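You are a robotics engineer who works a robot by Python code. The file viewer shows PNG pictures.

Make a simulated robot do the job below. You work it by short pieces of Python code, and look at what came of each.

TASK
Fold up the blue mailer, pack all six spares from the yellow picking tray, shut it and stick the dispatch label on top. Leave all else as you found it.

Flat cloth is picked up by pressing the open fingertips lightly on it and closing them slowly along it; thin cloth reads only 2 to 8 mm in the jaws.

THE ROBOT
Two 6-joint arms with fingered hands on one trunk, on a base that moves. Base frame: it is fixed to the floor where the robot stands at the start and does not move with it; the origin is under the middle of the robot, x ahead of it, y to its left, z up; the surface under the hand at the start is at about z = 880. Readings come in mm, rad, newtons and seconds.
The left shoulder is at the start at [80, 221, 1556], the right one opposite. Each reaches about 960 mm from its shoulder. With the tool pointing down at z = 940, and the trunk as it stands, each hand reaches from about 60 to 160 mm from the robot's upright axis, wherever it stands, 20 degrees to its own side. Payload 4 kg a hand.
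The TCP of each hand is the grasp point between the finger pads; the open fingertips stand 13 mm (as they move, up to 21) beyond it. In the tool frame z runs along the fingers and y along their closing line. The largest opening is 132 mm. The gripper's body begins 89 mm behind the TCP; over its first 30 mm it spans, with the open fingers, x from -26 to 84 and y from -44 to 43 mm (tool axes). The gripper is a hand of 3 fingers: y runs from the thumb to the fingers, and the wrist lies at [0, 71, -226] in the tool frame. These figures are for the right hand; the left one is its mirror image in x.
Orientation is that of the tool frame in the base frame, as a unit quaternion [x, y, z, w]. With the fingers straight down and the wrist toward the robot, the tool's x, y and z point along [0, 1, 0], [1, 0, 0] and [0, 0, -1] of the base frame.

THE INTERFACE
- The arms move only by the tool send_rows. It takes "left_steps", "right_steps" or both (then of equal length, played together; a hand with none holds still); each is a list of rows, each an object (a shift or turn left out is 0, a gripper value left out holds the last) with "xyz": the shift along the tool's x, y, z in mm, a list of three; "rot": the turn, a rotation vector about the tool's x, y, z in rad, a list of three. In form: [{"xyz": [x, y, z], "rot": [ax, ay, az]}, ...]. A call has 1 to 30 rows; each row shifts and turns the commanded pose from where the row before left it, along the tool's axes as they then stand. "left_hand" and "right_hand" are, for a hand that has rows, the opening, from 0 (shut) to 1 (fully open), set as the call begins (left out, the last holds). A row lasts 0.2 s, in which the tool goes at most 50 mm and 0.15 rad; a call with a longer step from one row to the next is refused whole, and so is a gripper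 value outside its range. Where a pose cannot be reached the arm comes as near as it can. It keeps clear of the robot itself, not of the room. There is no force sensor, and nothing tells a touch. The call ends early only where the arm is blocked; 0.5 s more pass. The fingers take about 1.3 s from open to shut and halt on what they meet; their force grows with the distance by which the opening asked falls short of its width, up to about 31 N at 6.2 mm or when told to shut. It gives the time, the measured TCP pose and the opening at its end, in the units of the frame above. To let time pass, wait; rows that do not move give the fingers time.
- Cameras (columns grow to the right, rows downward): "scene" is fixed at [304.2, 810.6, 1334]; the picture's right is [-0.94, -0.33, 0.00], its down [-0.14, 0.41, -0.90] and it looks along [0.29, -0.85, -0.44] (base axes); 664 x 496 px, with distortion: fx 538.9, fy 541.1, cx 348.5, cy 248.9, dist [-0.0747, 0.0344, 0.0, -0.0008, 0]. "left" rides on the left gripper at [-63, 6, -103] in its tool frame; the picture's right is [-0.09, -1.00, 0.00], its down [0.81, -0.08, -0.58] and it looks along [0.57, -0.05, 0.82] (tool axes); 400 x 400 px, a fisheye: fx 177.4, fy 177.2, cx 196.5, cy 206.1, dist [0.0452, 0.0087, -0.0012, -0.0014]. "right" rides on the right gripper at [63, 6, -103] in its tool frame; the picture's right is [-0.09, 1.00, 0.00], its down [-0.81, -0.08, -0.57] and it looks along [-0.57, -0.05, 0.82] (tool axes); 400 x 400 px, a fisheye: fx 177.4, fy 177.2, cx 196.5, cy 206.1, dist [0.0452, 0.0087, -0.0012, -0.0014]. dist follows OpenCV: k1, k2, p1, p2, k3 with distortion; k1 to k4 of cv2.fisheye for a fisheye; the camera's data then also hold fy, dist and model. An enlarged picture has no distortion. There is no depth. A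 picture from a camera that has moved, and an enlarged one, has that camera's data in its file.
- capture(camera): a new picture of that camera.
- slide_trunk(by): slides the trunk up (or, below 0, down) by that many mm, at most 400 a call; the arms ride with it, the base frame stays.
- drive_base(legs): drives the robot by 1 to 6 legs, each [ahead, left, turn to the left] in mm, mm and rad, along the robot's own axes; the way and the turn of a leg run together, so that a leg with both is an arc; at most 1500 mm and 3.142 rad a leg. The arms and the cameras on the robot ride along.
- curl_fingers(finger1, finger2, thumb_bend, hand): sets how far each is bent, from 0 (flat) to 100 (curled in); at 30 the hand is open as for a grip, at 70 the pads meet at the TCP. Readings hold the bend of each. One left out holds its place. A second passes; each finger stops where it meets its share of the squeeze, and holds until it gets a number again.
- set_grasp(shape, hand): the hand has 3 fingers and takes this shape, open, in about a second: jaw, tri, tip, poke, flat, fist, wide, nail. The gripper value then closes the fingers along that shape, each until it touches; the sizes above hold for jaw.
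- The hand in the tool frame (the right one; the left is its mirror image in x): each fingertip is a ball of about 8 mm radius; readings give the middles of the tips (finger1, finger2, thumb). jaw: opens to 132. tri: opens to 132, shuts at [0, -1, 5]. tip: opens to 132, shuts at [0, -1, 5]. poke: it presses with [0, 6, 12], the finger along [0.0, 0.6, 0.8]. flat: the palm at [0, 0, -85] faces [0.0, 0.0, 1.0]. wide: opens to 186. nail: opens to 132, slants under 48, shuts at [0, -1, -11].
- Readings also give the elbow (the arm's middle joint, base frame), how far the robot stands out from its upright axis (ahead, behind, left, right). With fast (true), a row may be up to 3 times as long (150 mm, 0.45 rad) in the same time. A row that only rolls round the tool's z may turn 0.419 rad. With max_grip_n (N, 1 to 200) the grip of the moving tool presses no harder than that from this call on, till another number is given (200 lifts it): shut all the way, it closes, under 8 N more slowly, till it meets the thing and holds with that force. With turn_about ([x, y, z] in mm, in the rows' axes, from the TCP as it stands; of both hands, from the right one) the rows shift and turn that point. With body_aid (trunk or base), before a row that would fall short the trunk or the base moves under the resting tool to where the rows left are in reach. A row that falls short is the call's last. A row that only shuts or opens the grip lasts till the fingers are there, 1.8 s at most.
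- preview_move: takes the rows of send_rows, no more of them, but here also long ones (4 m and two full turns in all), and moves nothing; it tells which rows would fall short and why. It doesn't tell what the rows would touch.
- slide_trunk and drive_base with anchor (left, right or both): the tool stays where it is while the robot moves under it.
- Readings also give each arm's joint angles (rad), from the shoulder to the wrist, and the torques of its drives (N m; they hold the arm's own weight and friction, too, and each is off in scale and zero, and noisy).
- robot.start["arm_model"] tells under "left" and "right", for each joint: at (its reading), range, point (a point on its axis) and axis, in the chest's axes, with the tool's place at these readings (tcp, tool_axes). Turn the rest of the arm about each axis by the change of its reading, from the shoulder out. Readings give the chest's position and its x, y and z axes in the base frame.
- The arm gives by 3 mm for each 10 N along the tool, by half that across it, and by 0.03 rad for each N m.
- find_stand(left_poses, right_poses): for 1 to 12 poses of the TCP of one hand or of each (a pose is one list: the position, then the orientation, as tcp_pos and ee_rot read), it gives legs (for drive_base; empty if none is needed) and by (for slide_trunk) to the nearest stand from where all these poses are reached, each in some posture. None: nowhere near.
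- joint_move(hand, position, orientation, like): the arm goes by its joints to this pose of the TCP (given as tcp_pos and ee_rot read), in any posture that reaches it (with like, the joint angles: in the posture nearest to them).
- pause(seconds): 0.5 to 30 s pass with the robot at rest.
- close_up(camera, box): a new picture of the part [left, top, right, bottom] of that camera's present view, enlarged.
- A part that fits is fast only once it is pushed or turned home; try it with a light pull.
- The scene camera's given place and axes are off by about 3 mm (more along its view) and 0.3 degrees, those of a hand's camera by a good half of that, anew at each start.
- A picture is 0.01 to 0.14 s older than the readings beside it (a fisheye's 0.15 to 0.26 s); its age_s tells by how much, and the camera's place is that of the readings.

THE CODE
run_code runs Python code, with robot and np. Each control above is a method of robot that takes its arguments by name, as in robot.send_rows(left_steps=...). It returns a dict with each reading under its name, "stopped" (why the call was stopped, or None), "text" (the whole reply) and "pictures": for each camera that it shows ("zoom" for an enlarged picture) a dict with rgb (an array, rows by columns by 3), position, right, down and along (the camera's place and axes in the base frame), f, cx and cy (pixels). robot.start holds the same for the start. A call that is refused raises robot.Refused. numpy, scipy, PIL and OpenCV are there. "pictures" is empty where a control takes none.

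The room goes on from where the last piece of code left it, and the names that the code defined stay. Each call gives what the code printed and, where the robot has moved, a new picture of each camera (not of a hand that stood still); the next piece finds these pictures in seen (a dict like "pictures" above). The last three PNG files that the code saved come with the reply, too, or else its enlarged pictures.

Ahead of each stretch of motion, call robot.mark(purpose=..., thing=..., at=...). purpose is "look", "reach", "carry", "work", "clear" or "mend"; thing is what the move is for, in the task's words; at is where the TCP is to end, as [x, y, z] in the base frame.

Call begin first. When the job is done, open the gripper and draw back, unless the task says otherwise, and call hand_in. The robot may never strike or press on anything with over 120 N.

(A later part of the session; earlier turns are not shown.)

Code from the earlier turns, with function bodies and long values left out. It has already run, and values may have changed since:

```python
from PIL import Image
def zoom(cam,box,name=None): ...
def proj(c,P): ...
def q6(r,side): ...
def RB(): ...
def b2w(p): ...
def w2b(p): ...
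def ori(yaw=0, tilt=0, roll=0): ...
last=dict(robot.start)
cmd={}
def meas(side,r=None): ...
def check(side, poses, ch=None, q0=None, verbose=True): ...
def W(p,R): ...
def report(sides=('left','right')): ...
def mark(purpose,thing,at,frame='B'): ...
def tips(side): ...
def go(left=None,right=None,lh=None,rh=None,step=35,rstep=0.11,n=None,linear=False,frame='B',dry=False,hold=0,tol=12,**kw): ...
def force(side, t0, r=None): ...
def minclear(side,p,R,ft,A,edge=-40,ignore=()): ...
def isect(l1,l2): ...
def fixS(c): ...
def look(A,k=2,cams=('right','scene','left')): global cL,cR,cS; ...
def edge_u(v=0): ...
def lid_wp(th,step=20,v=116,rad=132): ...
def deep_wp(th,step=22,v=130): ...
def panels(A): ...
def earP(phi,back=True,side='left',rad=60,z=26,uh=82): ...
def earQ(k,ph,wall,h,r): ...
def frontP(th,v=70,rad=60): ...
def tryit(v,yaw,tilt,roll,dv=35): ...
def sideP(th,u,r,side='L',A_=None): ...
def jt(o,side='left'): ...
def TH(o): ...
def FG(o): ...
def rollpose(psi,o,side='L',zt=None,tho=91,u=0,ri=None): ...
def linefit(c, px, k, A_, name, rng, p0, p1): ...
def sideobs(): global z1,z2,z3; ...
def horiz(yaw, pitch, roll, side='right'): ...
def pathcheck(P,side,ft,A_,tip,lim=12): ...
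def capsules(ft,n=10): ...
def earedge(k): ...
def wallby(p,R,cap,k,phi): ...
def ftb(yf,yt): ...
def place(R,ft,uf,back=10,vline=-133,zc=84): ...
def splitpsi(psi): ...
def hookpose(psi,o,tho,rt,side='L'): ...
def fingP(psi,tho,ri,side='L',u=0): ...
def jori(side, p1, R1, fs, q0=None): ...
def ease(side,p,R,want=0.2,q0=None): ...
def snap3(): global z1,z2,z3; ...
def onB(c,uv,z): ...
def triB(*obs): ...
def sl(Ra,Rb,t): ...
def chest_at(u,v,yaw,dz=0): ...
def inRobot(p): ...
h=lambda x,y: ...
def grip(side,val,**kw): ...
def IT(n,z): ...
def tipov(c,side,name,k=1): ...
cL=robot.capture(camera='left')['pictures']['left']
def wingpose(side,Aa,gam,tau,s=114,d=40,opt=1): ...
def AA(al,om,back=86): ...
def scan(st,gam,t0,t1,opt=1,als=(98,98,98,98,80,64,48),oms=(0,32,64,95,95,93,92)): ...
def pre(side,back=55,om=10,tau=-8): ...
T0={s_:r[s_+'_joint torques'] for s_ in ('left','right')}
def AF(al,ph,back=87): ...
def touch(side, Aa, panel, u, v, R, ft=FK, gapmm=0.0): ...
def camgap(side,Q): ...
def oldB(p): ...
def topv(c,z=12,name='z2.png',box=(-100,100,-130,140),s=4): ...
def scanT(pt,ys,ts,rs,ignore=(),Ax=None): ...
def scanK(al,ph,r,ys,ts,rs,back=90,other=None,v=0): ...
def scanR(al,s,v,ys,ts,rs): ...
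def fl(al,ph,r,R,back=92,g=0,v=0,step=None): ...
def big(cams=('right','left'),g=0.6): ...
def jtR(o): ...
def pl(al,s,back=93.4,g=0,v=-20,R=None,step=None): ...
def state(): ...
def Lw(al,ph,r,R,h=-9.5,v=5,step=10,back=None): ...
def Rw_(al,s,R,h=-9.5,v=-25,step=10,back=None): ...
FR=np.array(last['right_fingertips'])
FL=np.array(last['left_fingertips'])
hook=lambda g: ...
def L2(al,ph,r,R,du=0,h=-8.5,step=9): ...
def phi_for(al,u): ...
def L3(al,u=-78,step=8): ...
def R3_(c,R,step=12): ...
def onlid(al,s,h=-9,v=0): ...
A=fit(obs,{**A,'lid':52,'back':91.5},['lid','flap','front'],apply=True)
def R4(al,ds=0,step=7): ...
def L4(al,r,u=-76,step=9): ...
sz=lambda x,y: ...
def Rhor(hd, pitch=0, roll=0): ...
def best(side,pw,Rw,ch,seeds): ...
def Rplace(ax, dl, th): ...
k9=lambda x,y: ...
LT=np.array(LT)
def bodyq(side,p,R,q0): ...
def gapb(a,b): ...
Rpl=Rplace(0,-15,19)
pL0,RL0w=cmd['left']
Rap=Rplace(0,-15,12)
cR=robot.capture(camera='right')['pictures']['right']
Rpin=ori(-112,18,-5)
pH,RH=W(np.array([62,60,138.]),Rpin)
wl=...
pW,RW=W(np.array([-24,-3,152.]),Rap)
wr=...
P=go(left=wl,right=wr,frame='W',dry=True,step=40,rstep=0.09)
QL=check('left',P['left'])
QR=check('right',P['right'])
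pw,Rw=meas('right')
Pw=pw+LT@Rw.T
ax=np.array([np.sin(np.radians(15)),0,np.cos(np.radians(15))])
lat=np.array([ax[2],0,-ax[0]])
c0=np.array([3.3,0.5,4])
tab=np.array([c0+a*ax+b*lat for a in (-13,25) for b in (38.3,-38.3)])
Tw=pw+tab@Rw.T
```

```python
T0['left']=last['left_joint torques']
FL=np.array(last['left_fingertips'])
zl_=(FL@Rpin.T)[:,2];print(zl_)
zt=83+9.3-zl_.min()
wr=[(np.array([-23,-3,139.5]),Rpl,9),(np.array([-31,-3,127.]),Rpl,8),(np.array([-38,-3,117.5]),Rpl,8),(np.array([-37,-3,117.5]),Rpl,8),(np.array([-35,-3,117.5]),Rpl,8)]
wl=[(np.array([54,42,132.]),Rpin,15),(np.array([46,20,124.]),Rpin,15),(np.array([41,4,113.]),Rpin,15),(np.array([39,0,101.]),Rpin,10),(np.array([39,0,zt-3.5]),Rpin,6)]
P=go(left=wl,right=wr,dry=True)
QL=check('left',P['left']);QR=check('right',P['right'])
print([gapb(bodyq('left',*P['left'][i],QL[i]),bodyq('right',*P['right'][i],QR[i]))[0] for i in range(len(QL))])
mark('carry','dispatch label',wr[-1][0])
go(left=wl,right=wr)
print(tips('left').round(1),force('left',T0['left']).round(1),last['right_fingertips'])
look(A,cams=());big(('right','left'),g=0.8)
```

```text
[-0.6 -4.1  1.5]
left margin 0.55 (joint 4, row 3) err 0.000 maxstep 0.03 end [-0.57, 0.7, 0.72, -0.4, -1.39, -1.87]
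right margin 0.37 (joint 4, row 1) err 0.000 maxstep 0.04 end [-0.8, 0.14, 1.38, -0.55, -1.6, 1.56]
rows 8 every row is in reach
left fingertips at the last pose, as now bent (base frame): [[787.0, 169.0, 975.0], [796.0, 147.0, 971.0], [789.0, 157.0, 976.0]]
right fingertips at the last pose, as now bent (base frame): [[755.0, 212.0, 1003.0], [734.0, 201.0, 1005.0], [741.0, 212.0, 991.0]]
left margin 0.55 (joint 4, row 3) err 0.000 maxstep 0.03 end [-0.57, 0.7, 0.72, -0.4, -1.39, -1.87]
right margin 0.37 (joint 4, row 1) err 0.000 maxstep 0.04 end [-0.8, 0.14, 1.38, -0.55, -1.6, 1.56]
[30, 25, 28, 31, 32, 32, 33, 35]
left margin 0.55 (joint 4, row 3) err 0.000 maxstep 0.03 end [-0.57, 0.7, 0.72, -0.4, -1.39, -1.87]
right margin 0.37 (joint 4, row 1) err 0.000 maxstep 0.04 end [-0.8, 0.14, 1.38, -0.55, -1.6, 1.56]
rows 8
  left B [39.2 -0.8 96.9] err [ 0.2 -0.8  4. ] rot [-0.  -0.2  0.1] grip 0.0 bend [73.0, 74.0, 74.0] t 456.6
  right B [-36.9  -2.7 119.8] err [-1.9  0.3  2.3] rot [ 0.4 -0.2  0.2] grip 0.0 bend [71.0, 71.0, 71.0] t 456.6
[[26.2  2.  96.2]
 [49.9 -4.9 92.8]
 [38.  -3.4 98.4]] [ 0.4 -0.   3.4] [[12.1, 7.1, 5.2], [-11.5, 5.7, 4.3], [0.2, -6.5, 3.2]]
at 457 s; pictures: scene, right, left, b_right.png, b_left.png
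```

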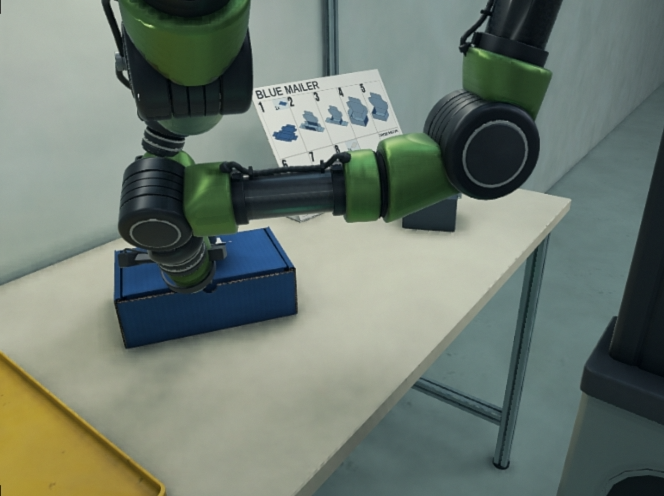

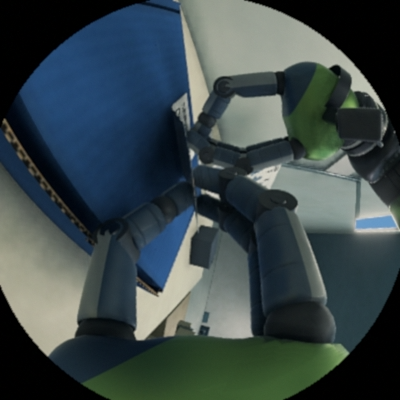

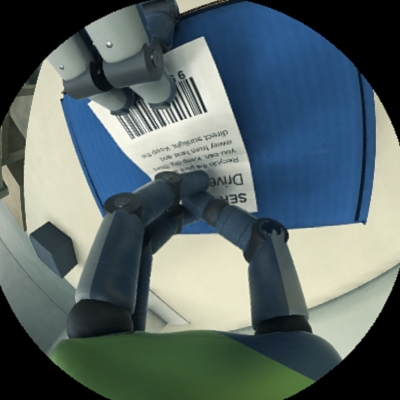

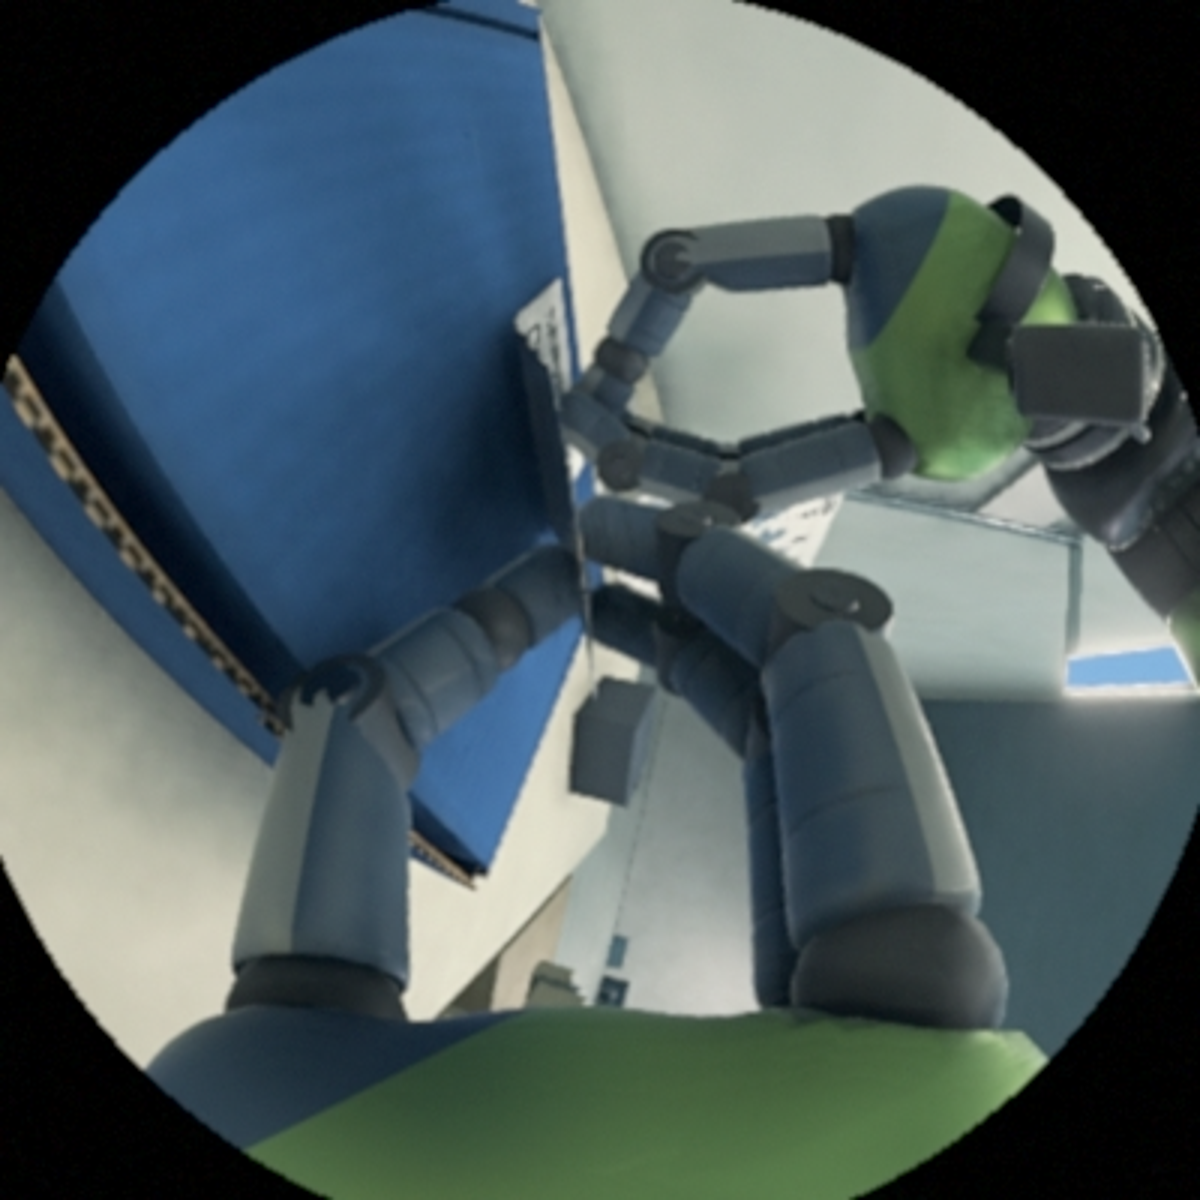

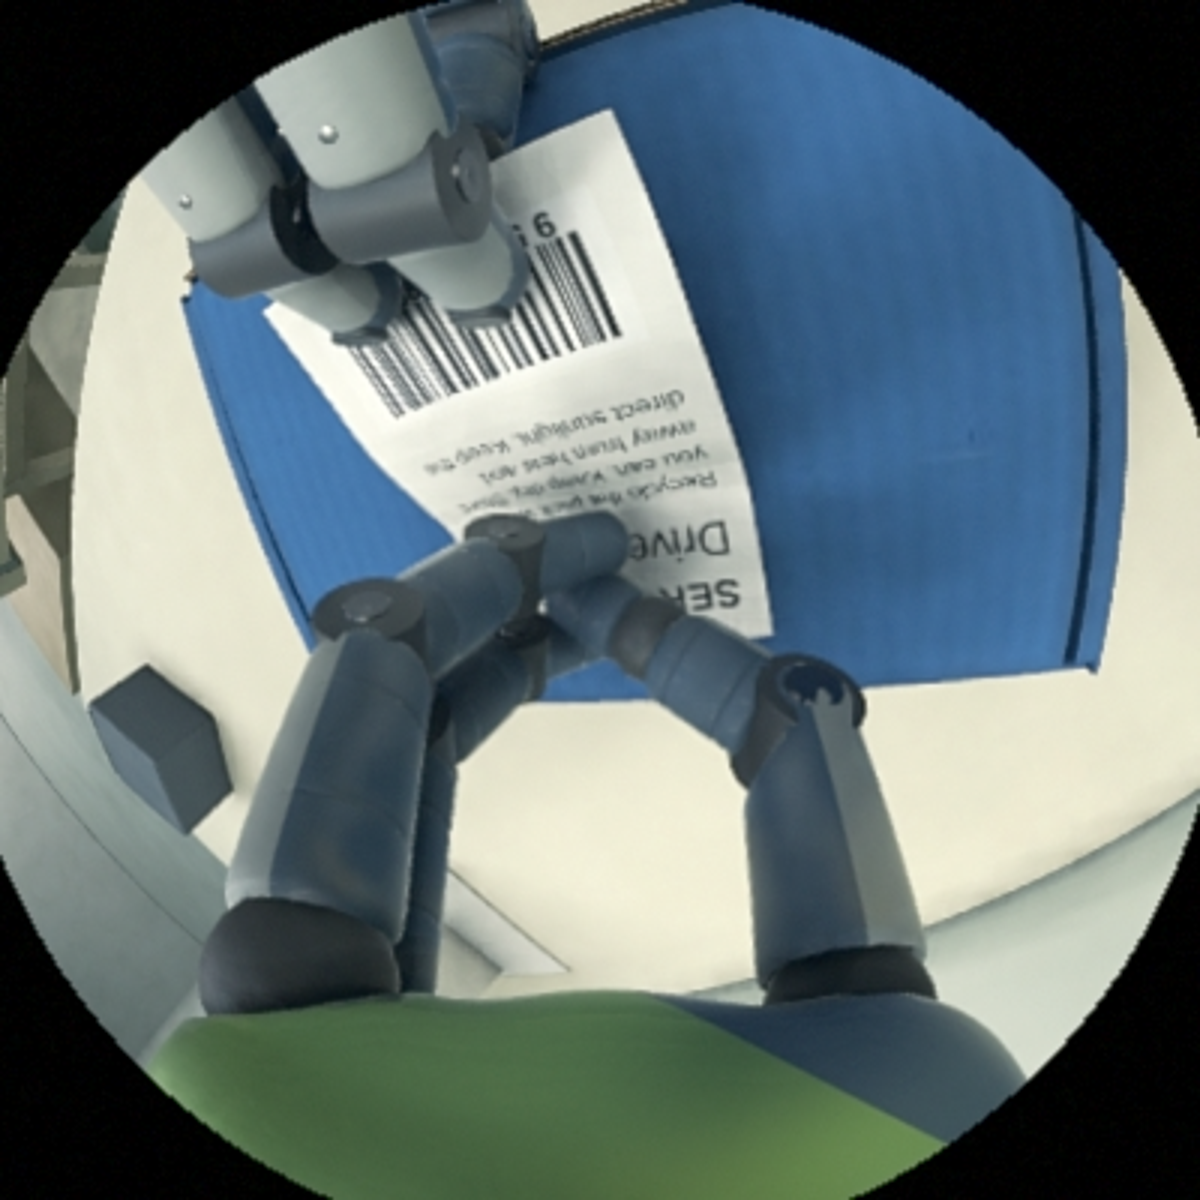

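```python
pRc=w2b(cmd['right'][0])
wr=[(pRc+[-3,0,1],Rpl,3),(pRc+[-22,0,3],Rpl,10),(pRc+[-45,-4,6],Rplace(2,-15,17),14)]
P=go(right=wr,dry=True);pathcheck(P,'right',jtR(0.12),A,np.zeros(3),lim=12)
QR=check('right',P['right']);bL=bodyq('left',*cmd['left'],q6(last,'left'));print([gapb(bL,bodyq('right',*P['right'][i],QR[i]))[0] for i in range(len(QR))])
mark('clear','dispatch label',wr[-1][0])
go(right=wr,rh=0.12)
look(A,cams=());big(('right','left'),g=0.8)
```

```text
right margin 0.36 (joint 4, row 4) err 0.000 maxstep 0.04 end [-0.91, 0.09, 1.45, -0.58, -1.65, 1.62]
rows 5 every row is in reach
right fingertips at the last pose, as now bent (base frame): [[722.0, 244.0, 1009.0], [701.0, 232.0, 1010.0], [708.0, 243.0, 997.0]]
0 [-37.  -3. 118.] th0-front:-1 th1-front:-1 th1-lid:0 th1-flap:1 th0-flap:4 th0-lid:5 37
1 [-44.  -3. 119.] th1-front:2 th0-front:3 th1-lid:3 th1-flap:4 th2-lid:6 th2-flap:8 38
2 [-55.  -3. 120.] th1-front:5 th1-lid:6 th2-lid:7 th1-flap:7 th2-flap:8 th2-front:9 40
3 [-66.  -4. 122.] th1-front:9 th2-front:10 th2-lid:11 th2-flap:12 43
4 [-80.  -7. 124.]  47
right margin 0.36 (joint 4, row 4) err 0.000 maxstep 0.04 end [-0.91, 0.09, 1.45, -0.58, -1.65, 1.62]
[34, 33, 31, 33, 30]
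right margin 0.36 (joint 4, row 4) err 0.000 maxstep 0.04 end [-0.91, 0.09, 1.45, -0.58, -1.65, 1.62]
rows 5
  right B [-78.8  -7.7 124.6] err [ 1.2 -0.7  1.1] rot [ 0.2 -0.3  0.1] grip 17.6 bend [65.0, 65.0, 64.0] t 458.2
at 458 s; pictures: scene, right, b_right.png, b_left.png
```

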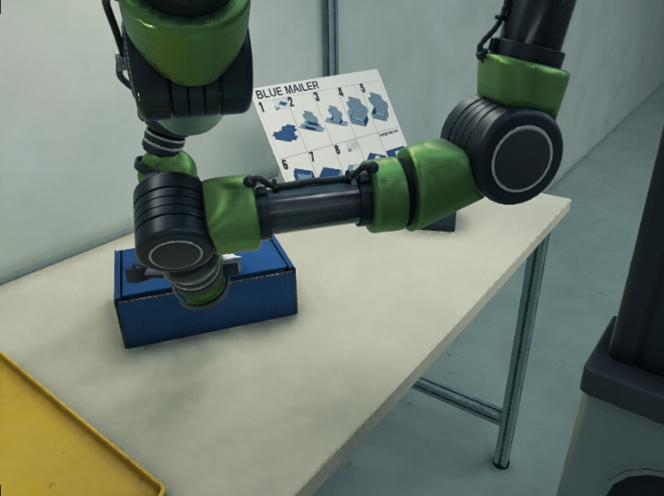

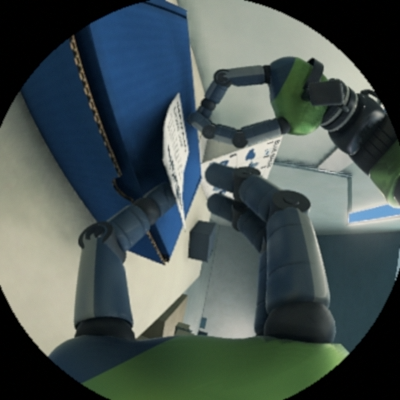

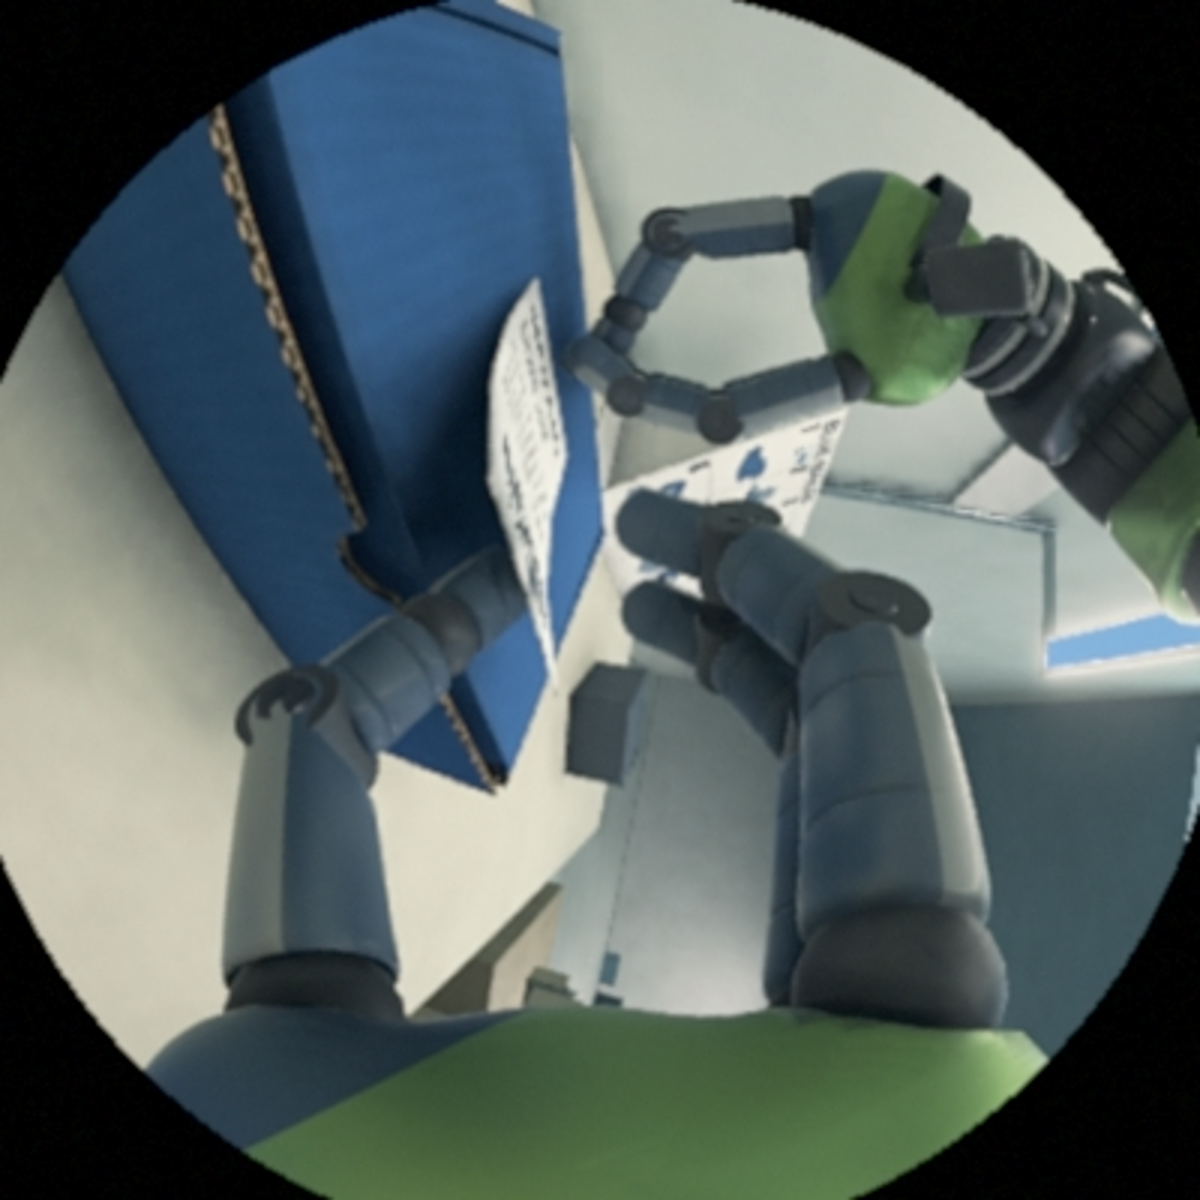

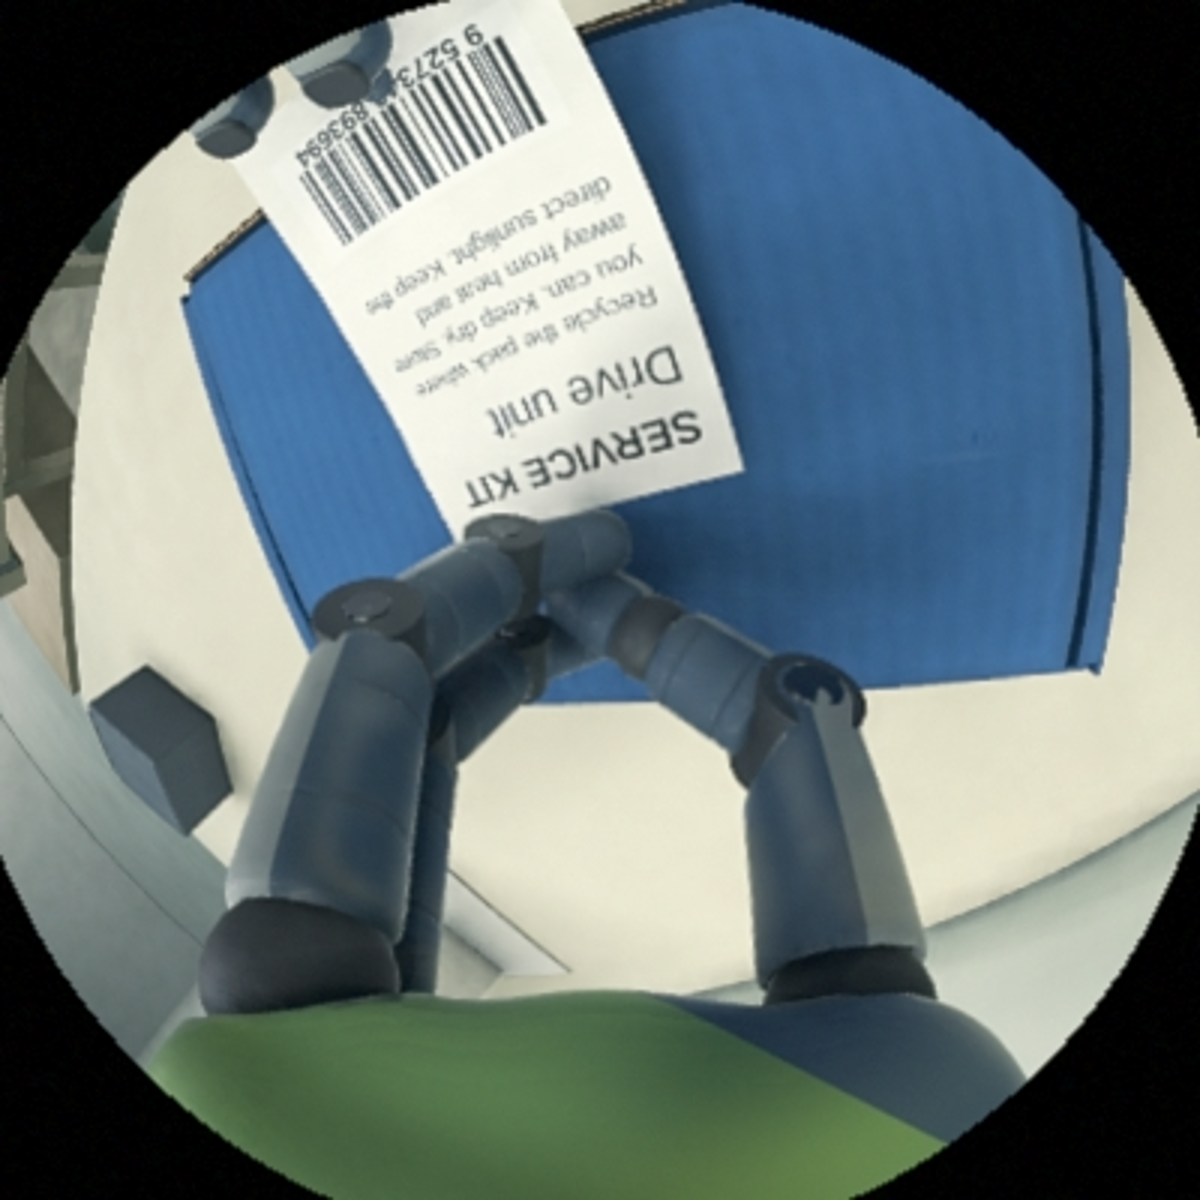

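```python
report();print(tips('left').round(1),force('left',T0['left']).round(1),last['right_fingertips'])
zr=zoom('right',[170,95,232,157],'z1.png');Image.fromarray((np.clip((zr['rgb']/255.)**0.7,0,1)*255).astype(np.uint8)).resize((900,900),Image.BICUBIC).save('z1.png')
zr2=zoom('right',[140,150,230,240],'z2.png');Image.fromarray((np.clip((zr2['rgb']/255.)**0.7,0,1)*255).astype(np.uint8)).resize((900,900),Image.BICUBIC).save('z2.png')
print(onB(cL,[((745+.5)/3-.5,(471+.5)/3-.5)],83.5).round(1))
```

```text
left B [39.2 -1.1 96.4] err [ 0.2 -1.1  3.5] rot [-0.1 -0.1  0.1] grip 0.0 bend [73.0, 74.0, 74.0] t 458.2
  right B [-78.8  -7.7 124.6] err [ 1.2 -0.7  1.1] rot [ 0.2 -0.3  0.1] grip 17.6 bend [65.0, 65.0, 64.0] t 458.2
[[26.2  1.7 95.7]
 [49.9 -5.2 92.3]
 [38.  -3.7 97.9]] [ 0.4 -0.2  1.9] [[12.1, 15.8, 5.0], [-11.5, 15.5, 5.8], [-0.5, -19.5, 3.7]]
[[22.3 36.3 83.5]]
at 458 s; pictures: z1.png, z2.png
```

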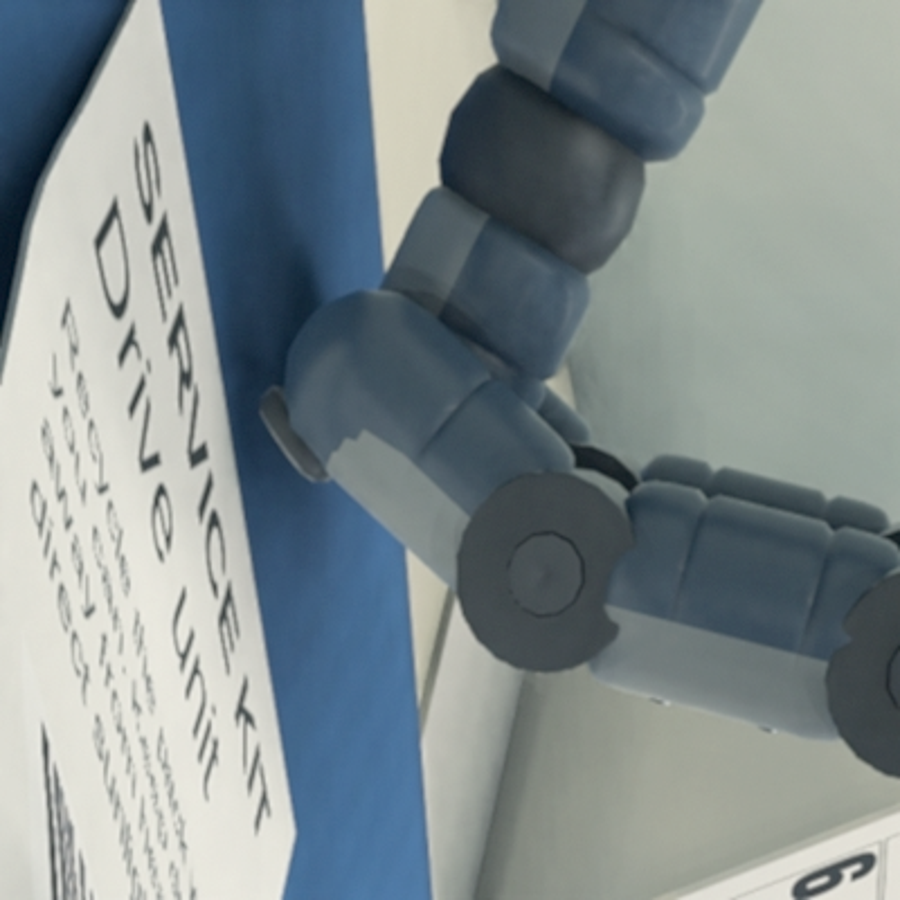

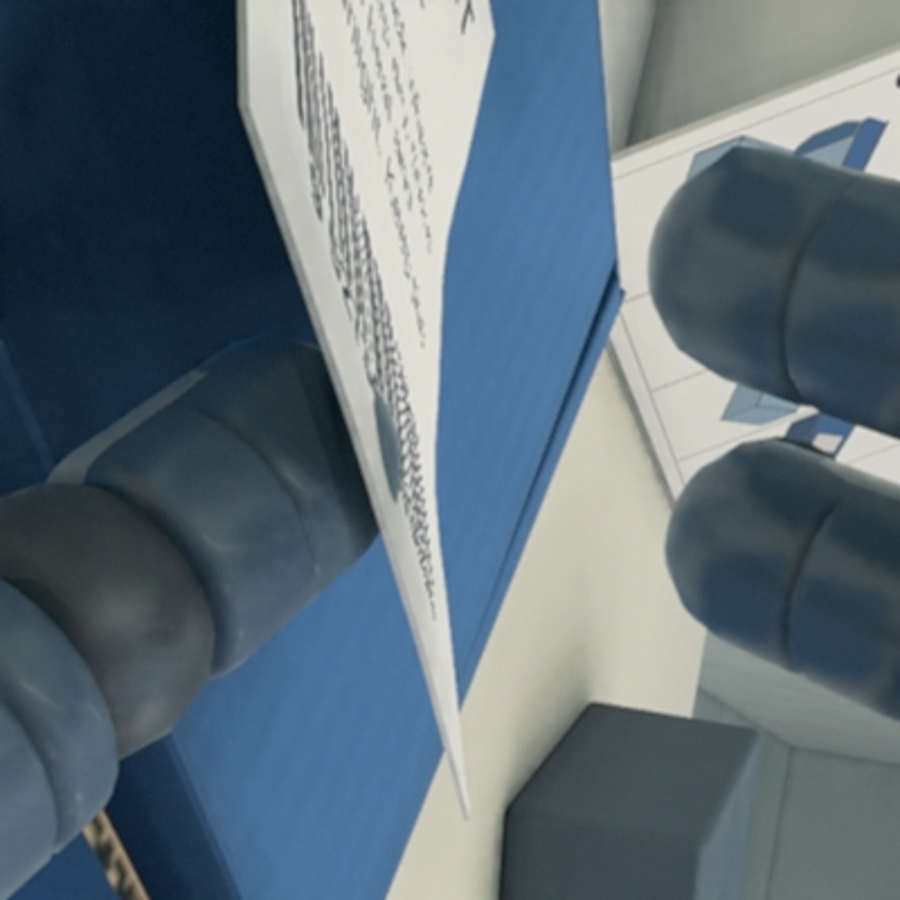

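```python
Rpin2=ori(-112,18,1);print((FL@Rpin2.T).round(1))
pRc=w2b(cmd['right'][0]);pLc=w2b(cmd['left'][0])
pR2=pRc+[38,5.5,1]
wr=[(pRc+[2,0,6],Rplace(2,-15,17),9),(pRc+[26,4,18],Rplace(0.5,-15,17),12),(pR2+[4,0,12],Rpl,10),(pR2+[0,0,0],Rpl,8),(pR2+[0.5,0,0],Rpl),(pR2+[2,0,0],Rpl)]
wl=[(pLc+[2,0,14],Rpin,12),(pLc+[3,1,27],sl(Rpin,Rpin2,0.4),12),(np.array([41,2,119.]),Rpin2,12),(np.array([41,2,111.]),Rpin2,10),(np.array([41,2,96.]),Rpin2,9),(np.array([41,2,87.5]),Rpin2,4)]
P=go(left=wl,right=wr,dry=True)
QL=check('left',P['left']);QR=check('right',P['right'])
print([gapb(bodyq('left',*P['left'][i],QL[i]),bodyq('right',*P['right'][i],QR[i]))[:1] for i in range(len(QL))])
pathcheck(P,'right',last['right_fingertips'],A,np.zeros(3),lim=8)
```

```text
[[-12.9   2.8  -2. ]
 [ 11.   -4.3  -2.9]
 [ -1.4  -2.6   1.5]]
left margin 0.54 (joint 4, row 2) err 0.000 maxstep 0.06 end [-0.55, 0.61, 0.88, -0.36, -1.34, -1.87]
right margin 0.33 (joint 4, row 2) err 0.000 maxstep 0.03 end [-0.81, 0.14, 1.4, -0.55, -1.63, 1.55]
rows 11 every row is in reach
left fingertips at the last pose, as now bent (base frame): [[789.0, 168.0, 968.0], [799.0, 146.0, 967.0], [792.0, 157.0, 971.0]]
right fingertips at the last pose, as now bent (base frame): [[755.0, 214.0, 1018.0], [733.0, 204.0, 1020.0], [736.0, 218.0, 986.0]]
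left margin 0.54 (joint 4, row 2) err 0.000 maxstep 0.06 end [-0.55, 0.61, 0.88, -0.36, -1.34, -1.87]
right margin 0.33 (joint 4, row 2) err 0.000 maxstep 0.03 end [-0.81, 0.14, 1.4, -0.55, -1.63, 1.55]
[(24,), (17,), (12,), (8,), (4,), (6,), (11,), (9,), (8,), (7,), (6,)]
0 [-79.  -7. 128.]  42
1 [-73.  -6. 134.]  32
2 [-61.  -4. 140.]  22
3 [-50.  -3. 141.]  15
4 [-39.  -2. 138.]  7
5 [-39.  -1. 132.]  9
6 [-42.  -1. 125.] th0-front:5 th1-front:5 th1-lid:6 th1-flap:7 14
7 [-42.  -1. 125.] th0-front:5 th1-front:5 th1-lid:6 th1-flap:7 12
8 [-41.  -1. 125.] th0-front:5 th1-front:5 th1-lid:5 th1-flap:7 11
9 [-41.  -1. 125.] th0-front:5 th1-front:5 th1-lid:5 th1-flap:6 10
10 [-40.  -1. 125.] th0-front:4 th1-front:5 th1-lid:5 th1-flap:6 9
at 458 s; pictures: scene
```

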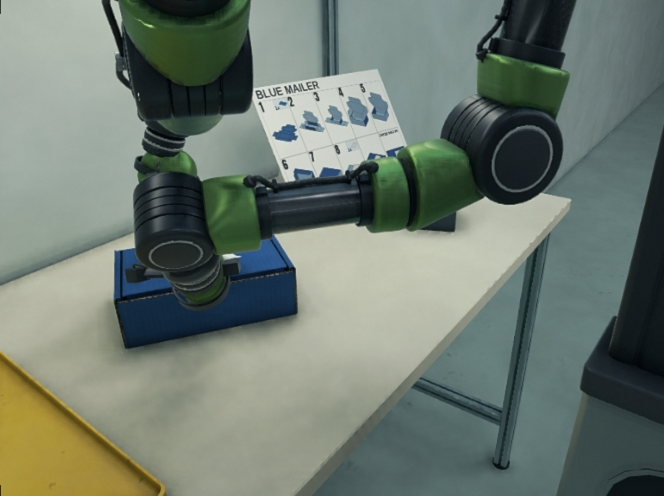

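```python
wr=[(pRc+[2,0,5],Rplace(2,-15,16),9),(pRc+[26,4,15],Rplace(0.5,-15,15),12),(pR2+[3,0,11],Rplace(0,-15,16),10),(pR2,Rplace(0,-15,18),8),(pR2+[0.5,0,0],Rplace(0,-15,18)),(pR2+[2,0,0],Rplace(0,-15,18))]
wl=[(pLc+[4,0,12],Rpin,12),(pLc+[8,1,22],Rpin,12),(np.array([46,2,114.]),Rpin,12),(np.array([40,3,109.]),Rpin,10),(np.array([35,4,98.]),Rpin,9),(np.array([35,4,89.]),Rpin,4)]
P=go(left=wl,right=wr,dry=True,hold=3)
QL=check('left',P['left']);QR=check('right',P['right'])
gs=[gapb(bodyq('left',*P['left'][i],QL[i]),bodyq('right',*P['right'][i],QR[i]))[0] for i in range(len(QL))];print(gs)
assert min(gs)>15
mark('mend','dispatch label',wr[-1][0])
go(left=wl,right=wr,hold=3)
print(tips('left').round(1),force('left',T0['left']).round(1))
look(A,cams=());big(('right','left'),g=0.8)
zr=zoom('right',[160,100,235,175],'z1.png');Image.fromarray((np.clip((zr['rgb']/255.)**0.7,0,1)*255).astype(np.uint8)).resize((900,900),Image.BICUBIC).save('z1.png')
```

```text
left margin 0.57 (joint 4, row 5) err 0.000 maxstep 0.02 end [-0.56, 0.69, 0.74, -0.4, -1.39, -1.87]
right margin 0.35 (joint 4, row 1) err 0.000 maxstep 0.03 end [-0.82, 0.14, 1.39, -0.57, -1.62, 1.57]
rows 13 every row is in reach
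left fingertips at the last pose, as now bent (base frame): [[787.0, 174.0, 971.0], [796.0, 152.0, 968.0], [790.0, 162.0, 973.0]]
right fingertips at the last pose, as now bent (base frame): [[754.0, 215.0, 1018.0], [733.0, 204.0, 1020.0], [736.0, 218.0, 986.0]]
left margin 0.57 (joint 4, row 5) err 0.000 maxstep 0.02 end [-0.56, 0.69, 0.74, -0.4, -1.39, -1.87]
right margin 0.35 (joint 4, row 1) err 0.000 maxstep 0.03 end [-0.82, 0.14, 1.39, -0.57, -1.62, 1.57]
[29, 27, 28, 30, 30, 29, 26, 26, 27, 27, 27, 27, 27]
left margin 0.57 (joint 4, row 5) err 0.000 maxstep 0.02 end [-0.56, 0.69, 0.74, -0.4, -1.39, -1.87]
right margin 0.35 (joint 4, row 1) err 0.000 maxstep 0.03 end [-0.82, 0.14, 1.39, -0.57, -1.62, 1.57]
rows 13
  left B [35.1  2.  97.4] err [ 0.1 -2.   8.4] rot [-0.2 -0.3 -0. ] grip 0.0 bend [73.0, 74.0, 74.0] t 461.1
  right B [-40.8  -3.2 125.3] err [-0.8 -1.7  0.8] rot [ 0.1 -0.4  0. ] grip 16.1 bend [65.0, 65.0, 64.0] t 461.1
[[22.1  4.8 96.7]
 [46.3 -2.4 94.3]
 [33.9 -0.6 98.9]] [-2.2 -0.8 11.8]
at 461 s; pictures: scene, right, left, b_right.png, b_left.png, z1.png
```

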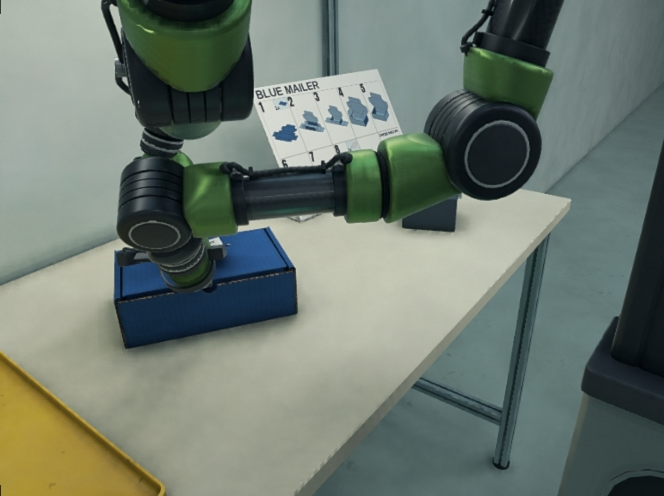

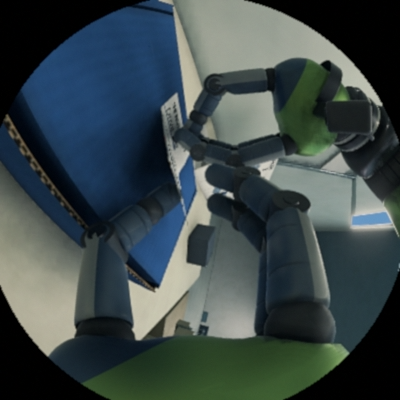

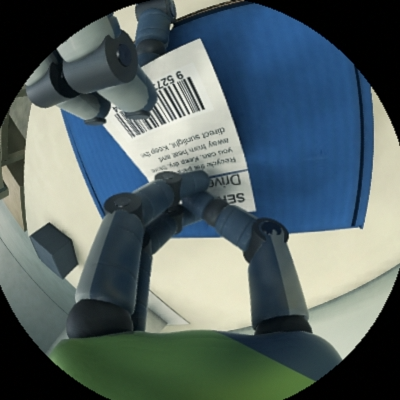

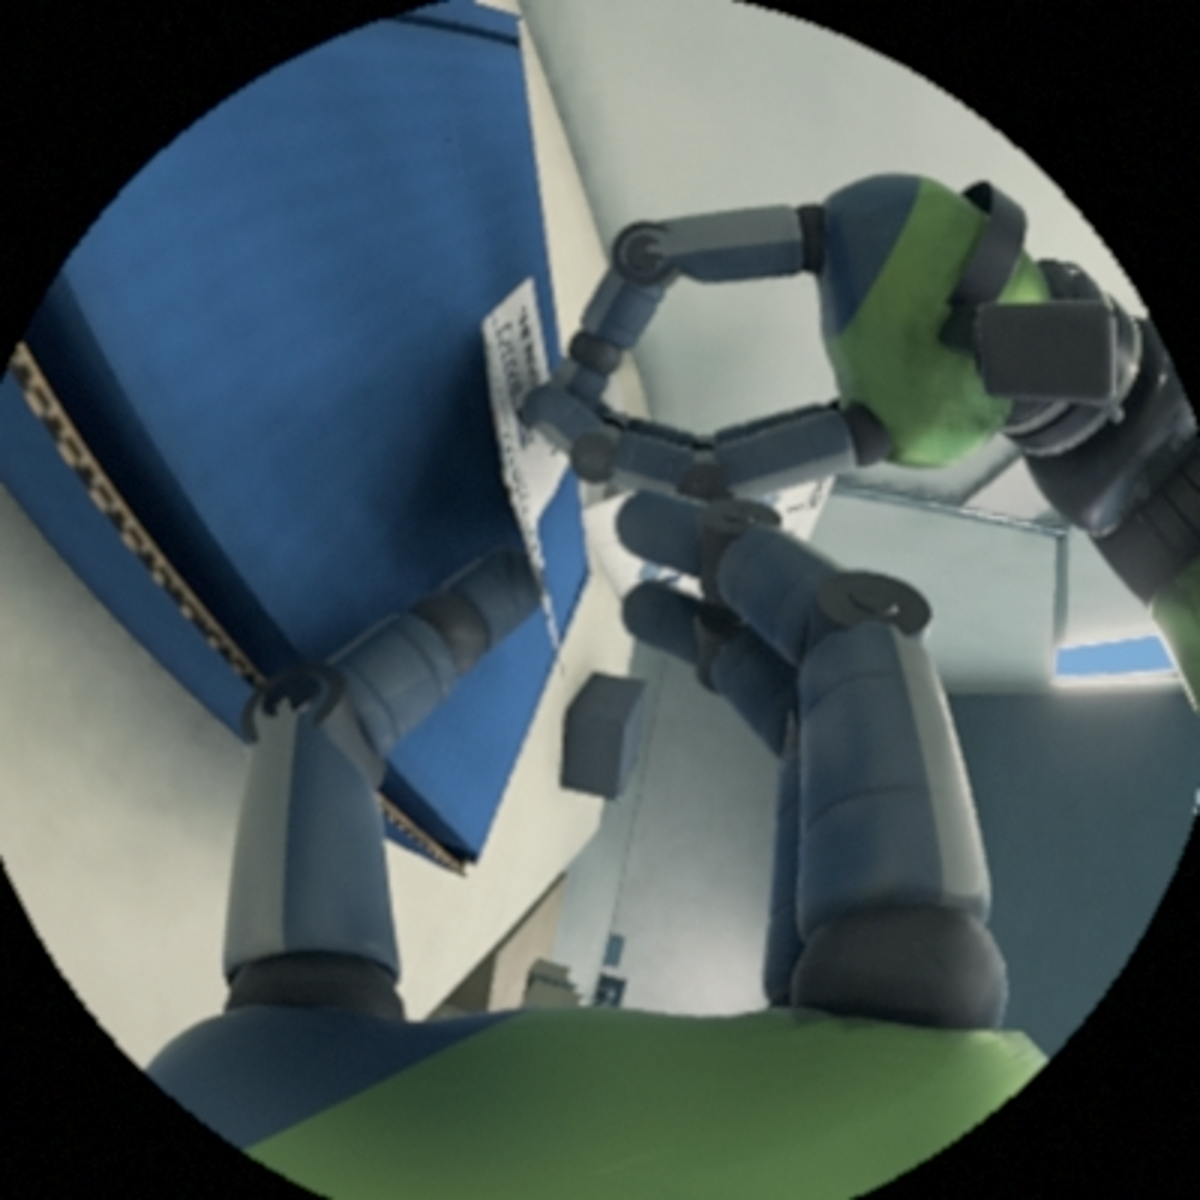

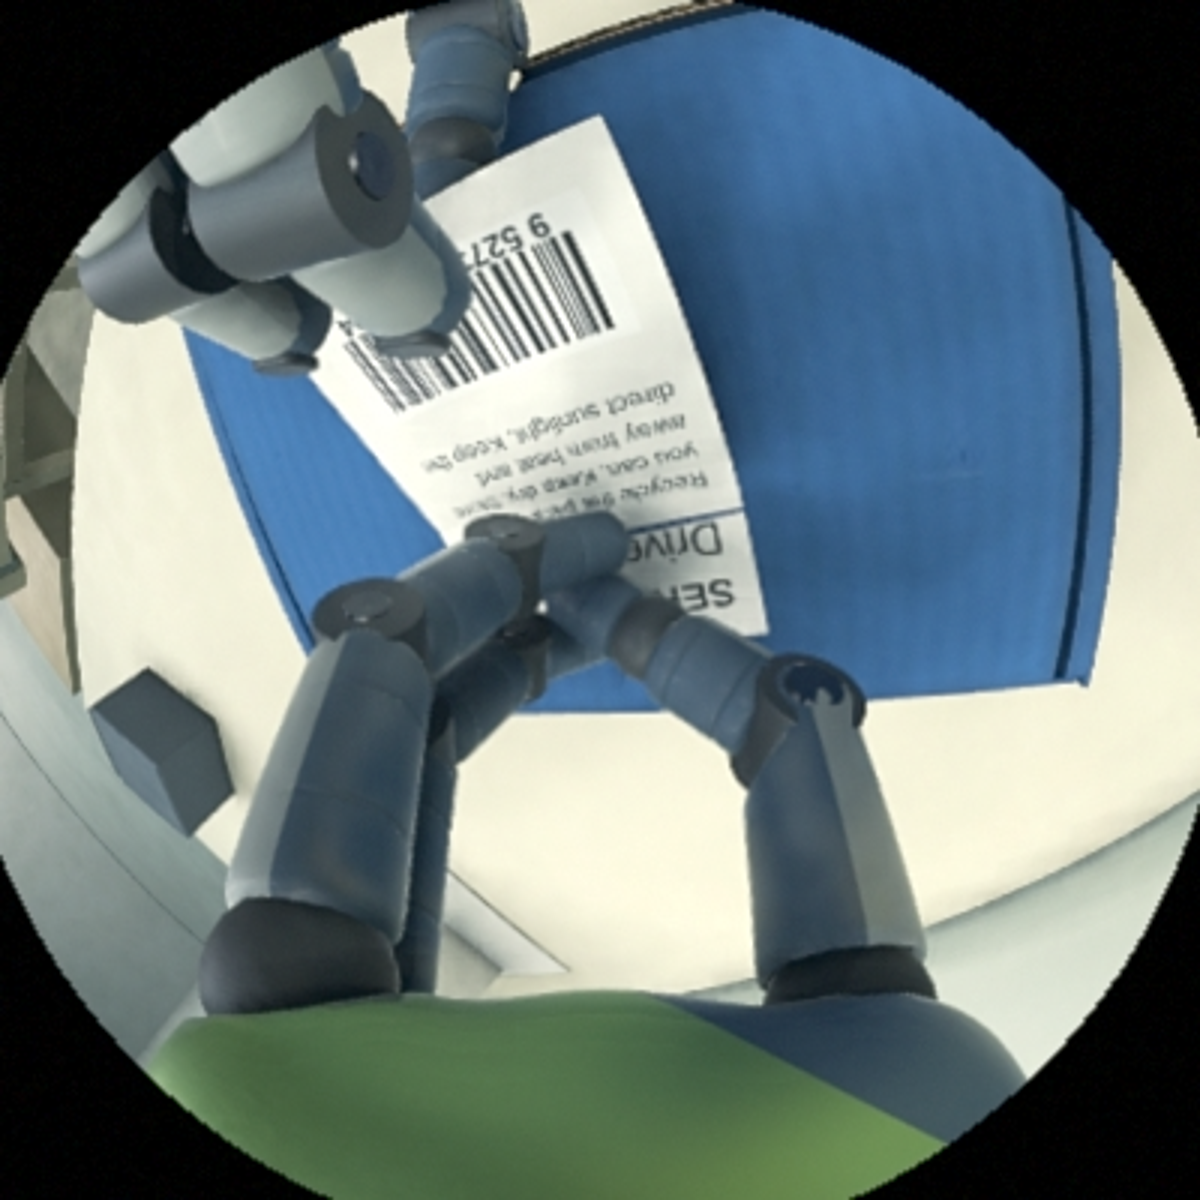

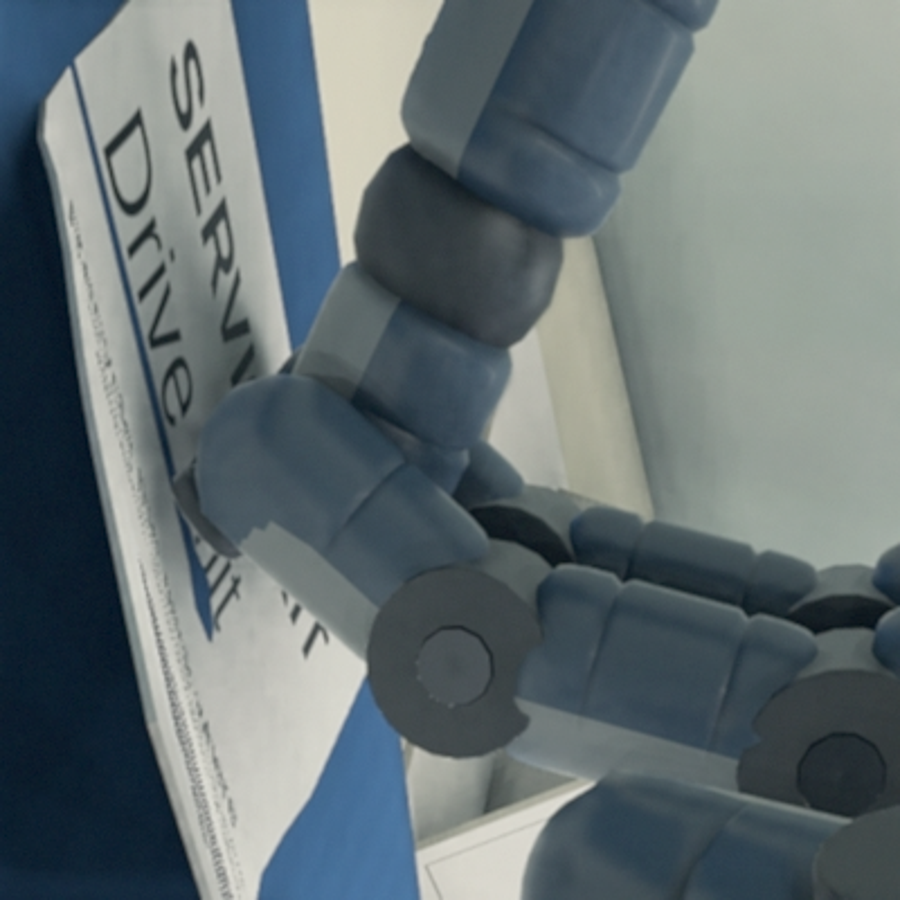

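```python
T0['right']=last['right_joint torques']
pRc=w2b(cmd['right'][0]);Rr=RB().T@cmd['right'][1]
mark('clear','dispatch label',pRc+[-14,0,-3])
go(right=[(pRc+[-14,0,-3],Rr,4)])
print(force('right',T0['right']).round(1),last['right_fingertips'],force('left',T0['left']).round(1))
look(A,cams=());big(('right','left'),g=0.8)
```

```text
right margin 0.38 (joint 4, row 3) err 0.000 maxstep 0.01 end [-0.84, 0.13, 1.4, -0.56, -1.63, 1.59]
rows 4
  right B [-52.7  -3.7 122.1] err [ 1.3 -2.2  0.6] rot [ 0.2 -0.3  0.1] grip 15.5 bend [65.0, 65.0, 65.0] t 462.5
[ 7.   0.8 -0.2] [[12.1, 15.8, 5.0], [-11.5, 15.5, 5.8], [0.2, -16.6, 4.3]] [-1.9 -0.7 11.4]
at 463 s; pictures: scene, right, b_right.png, b_left.png
```

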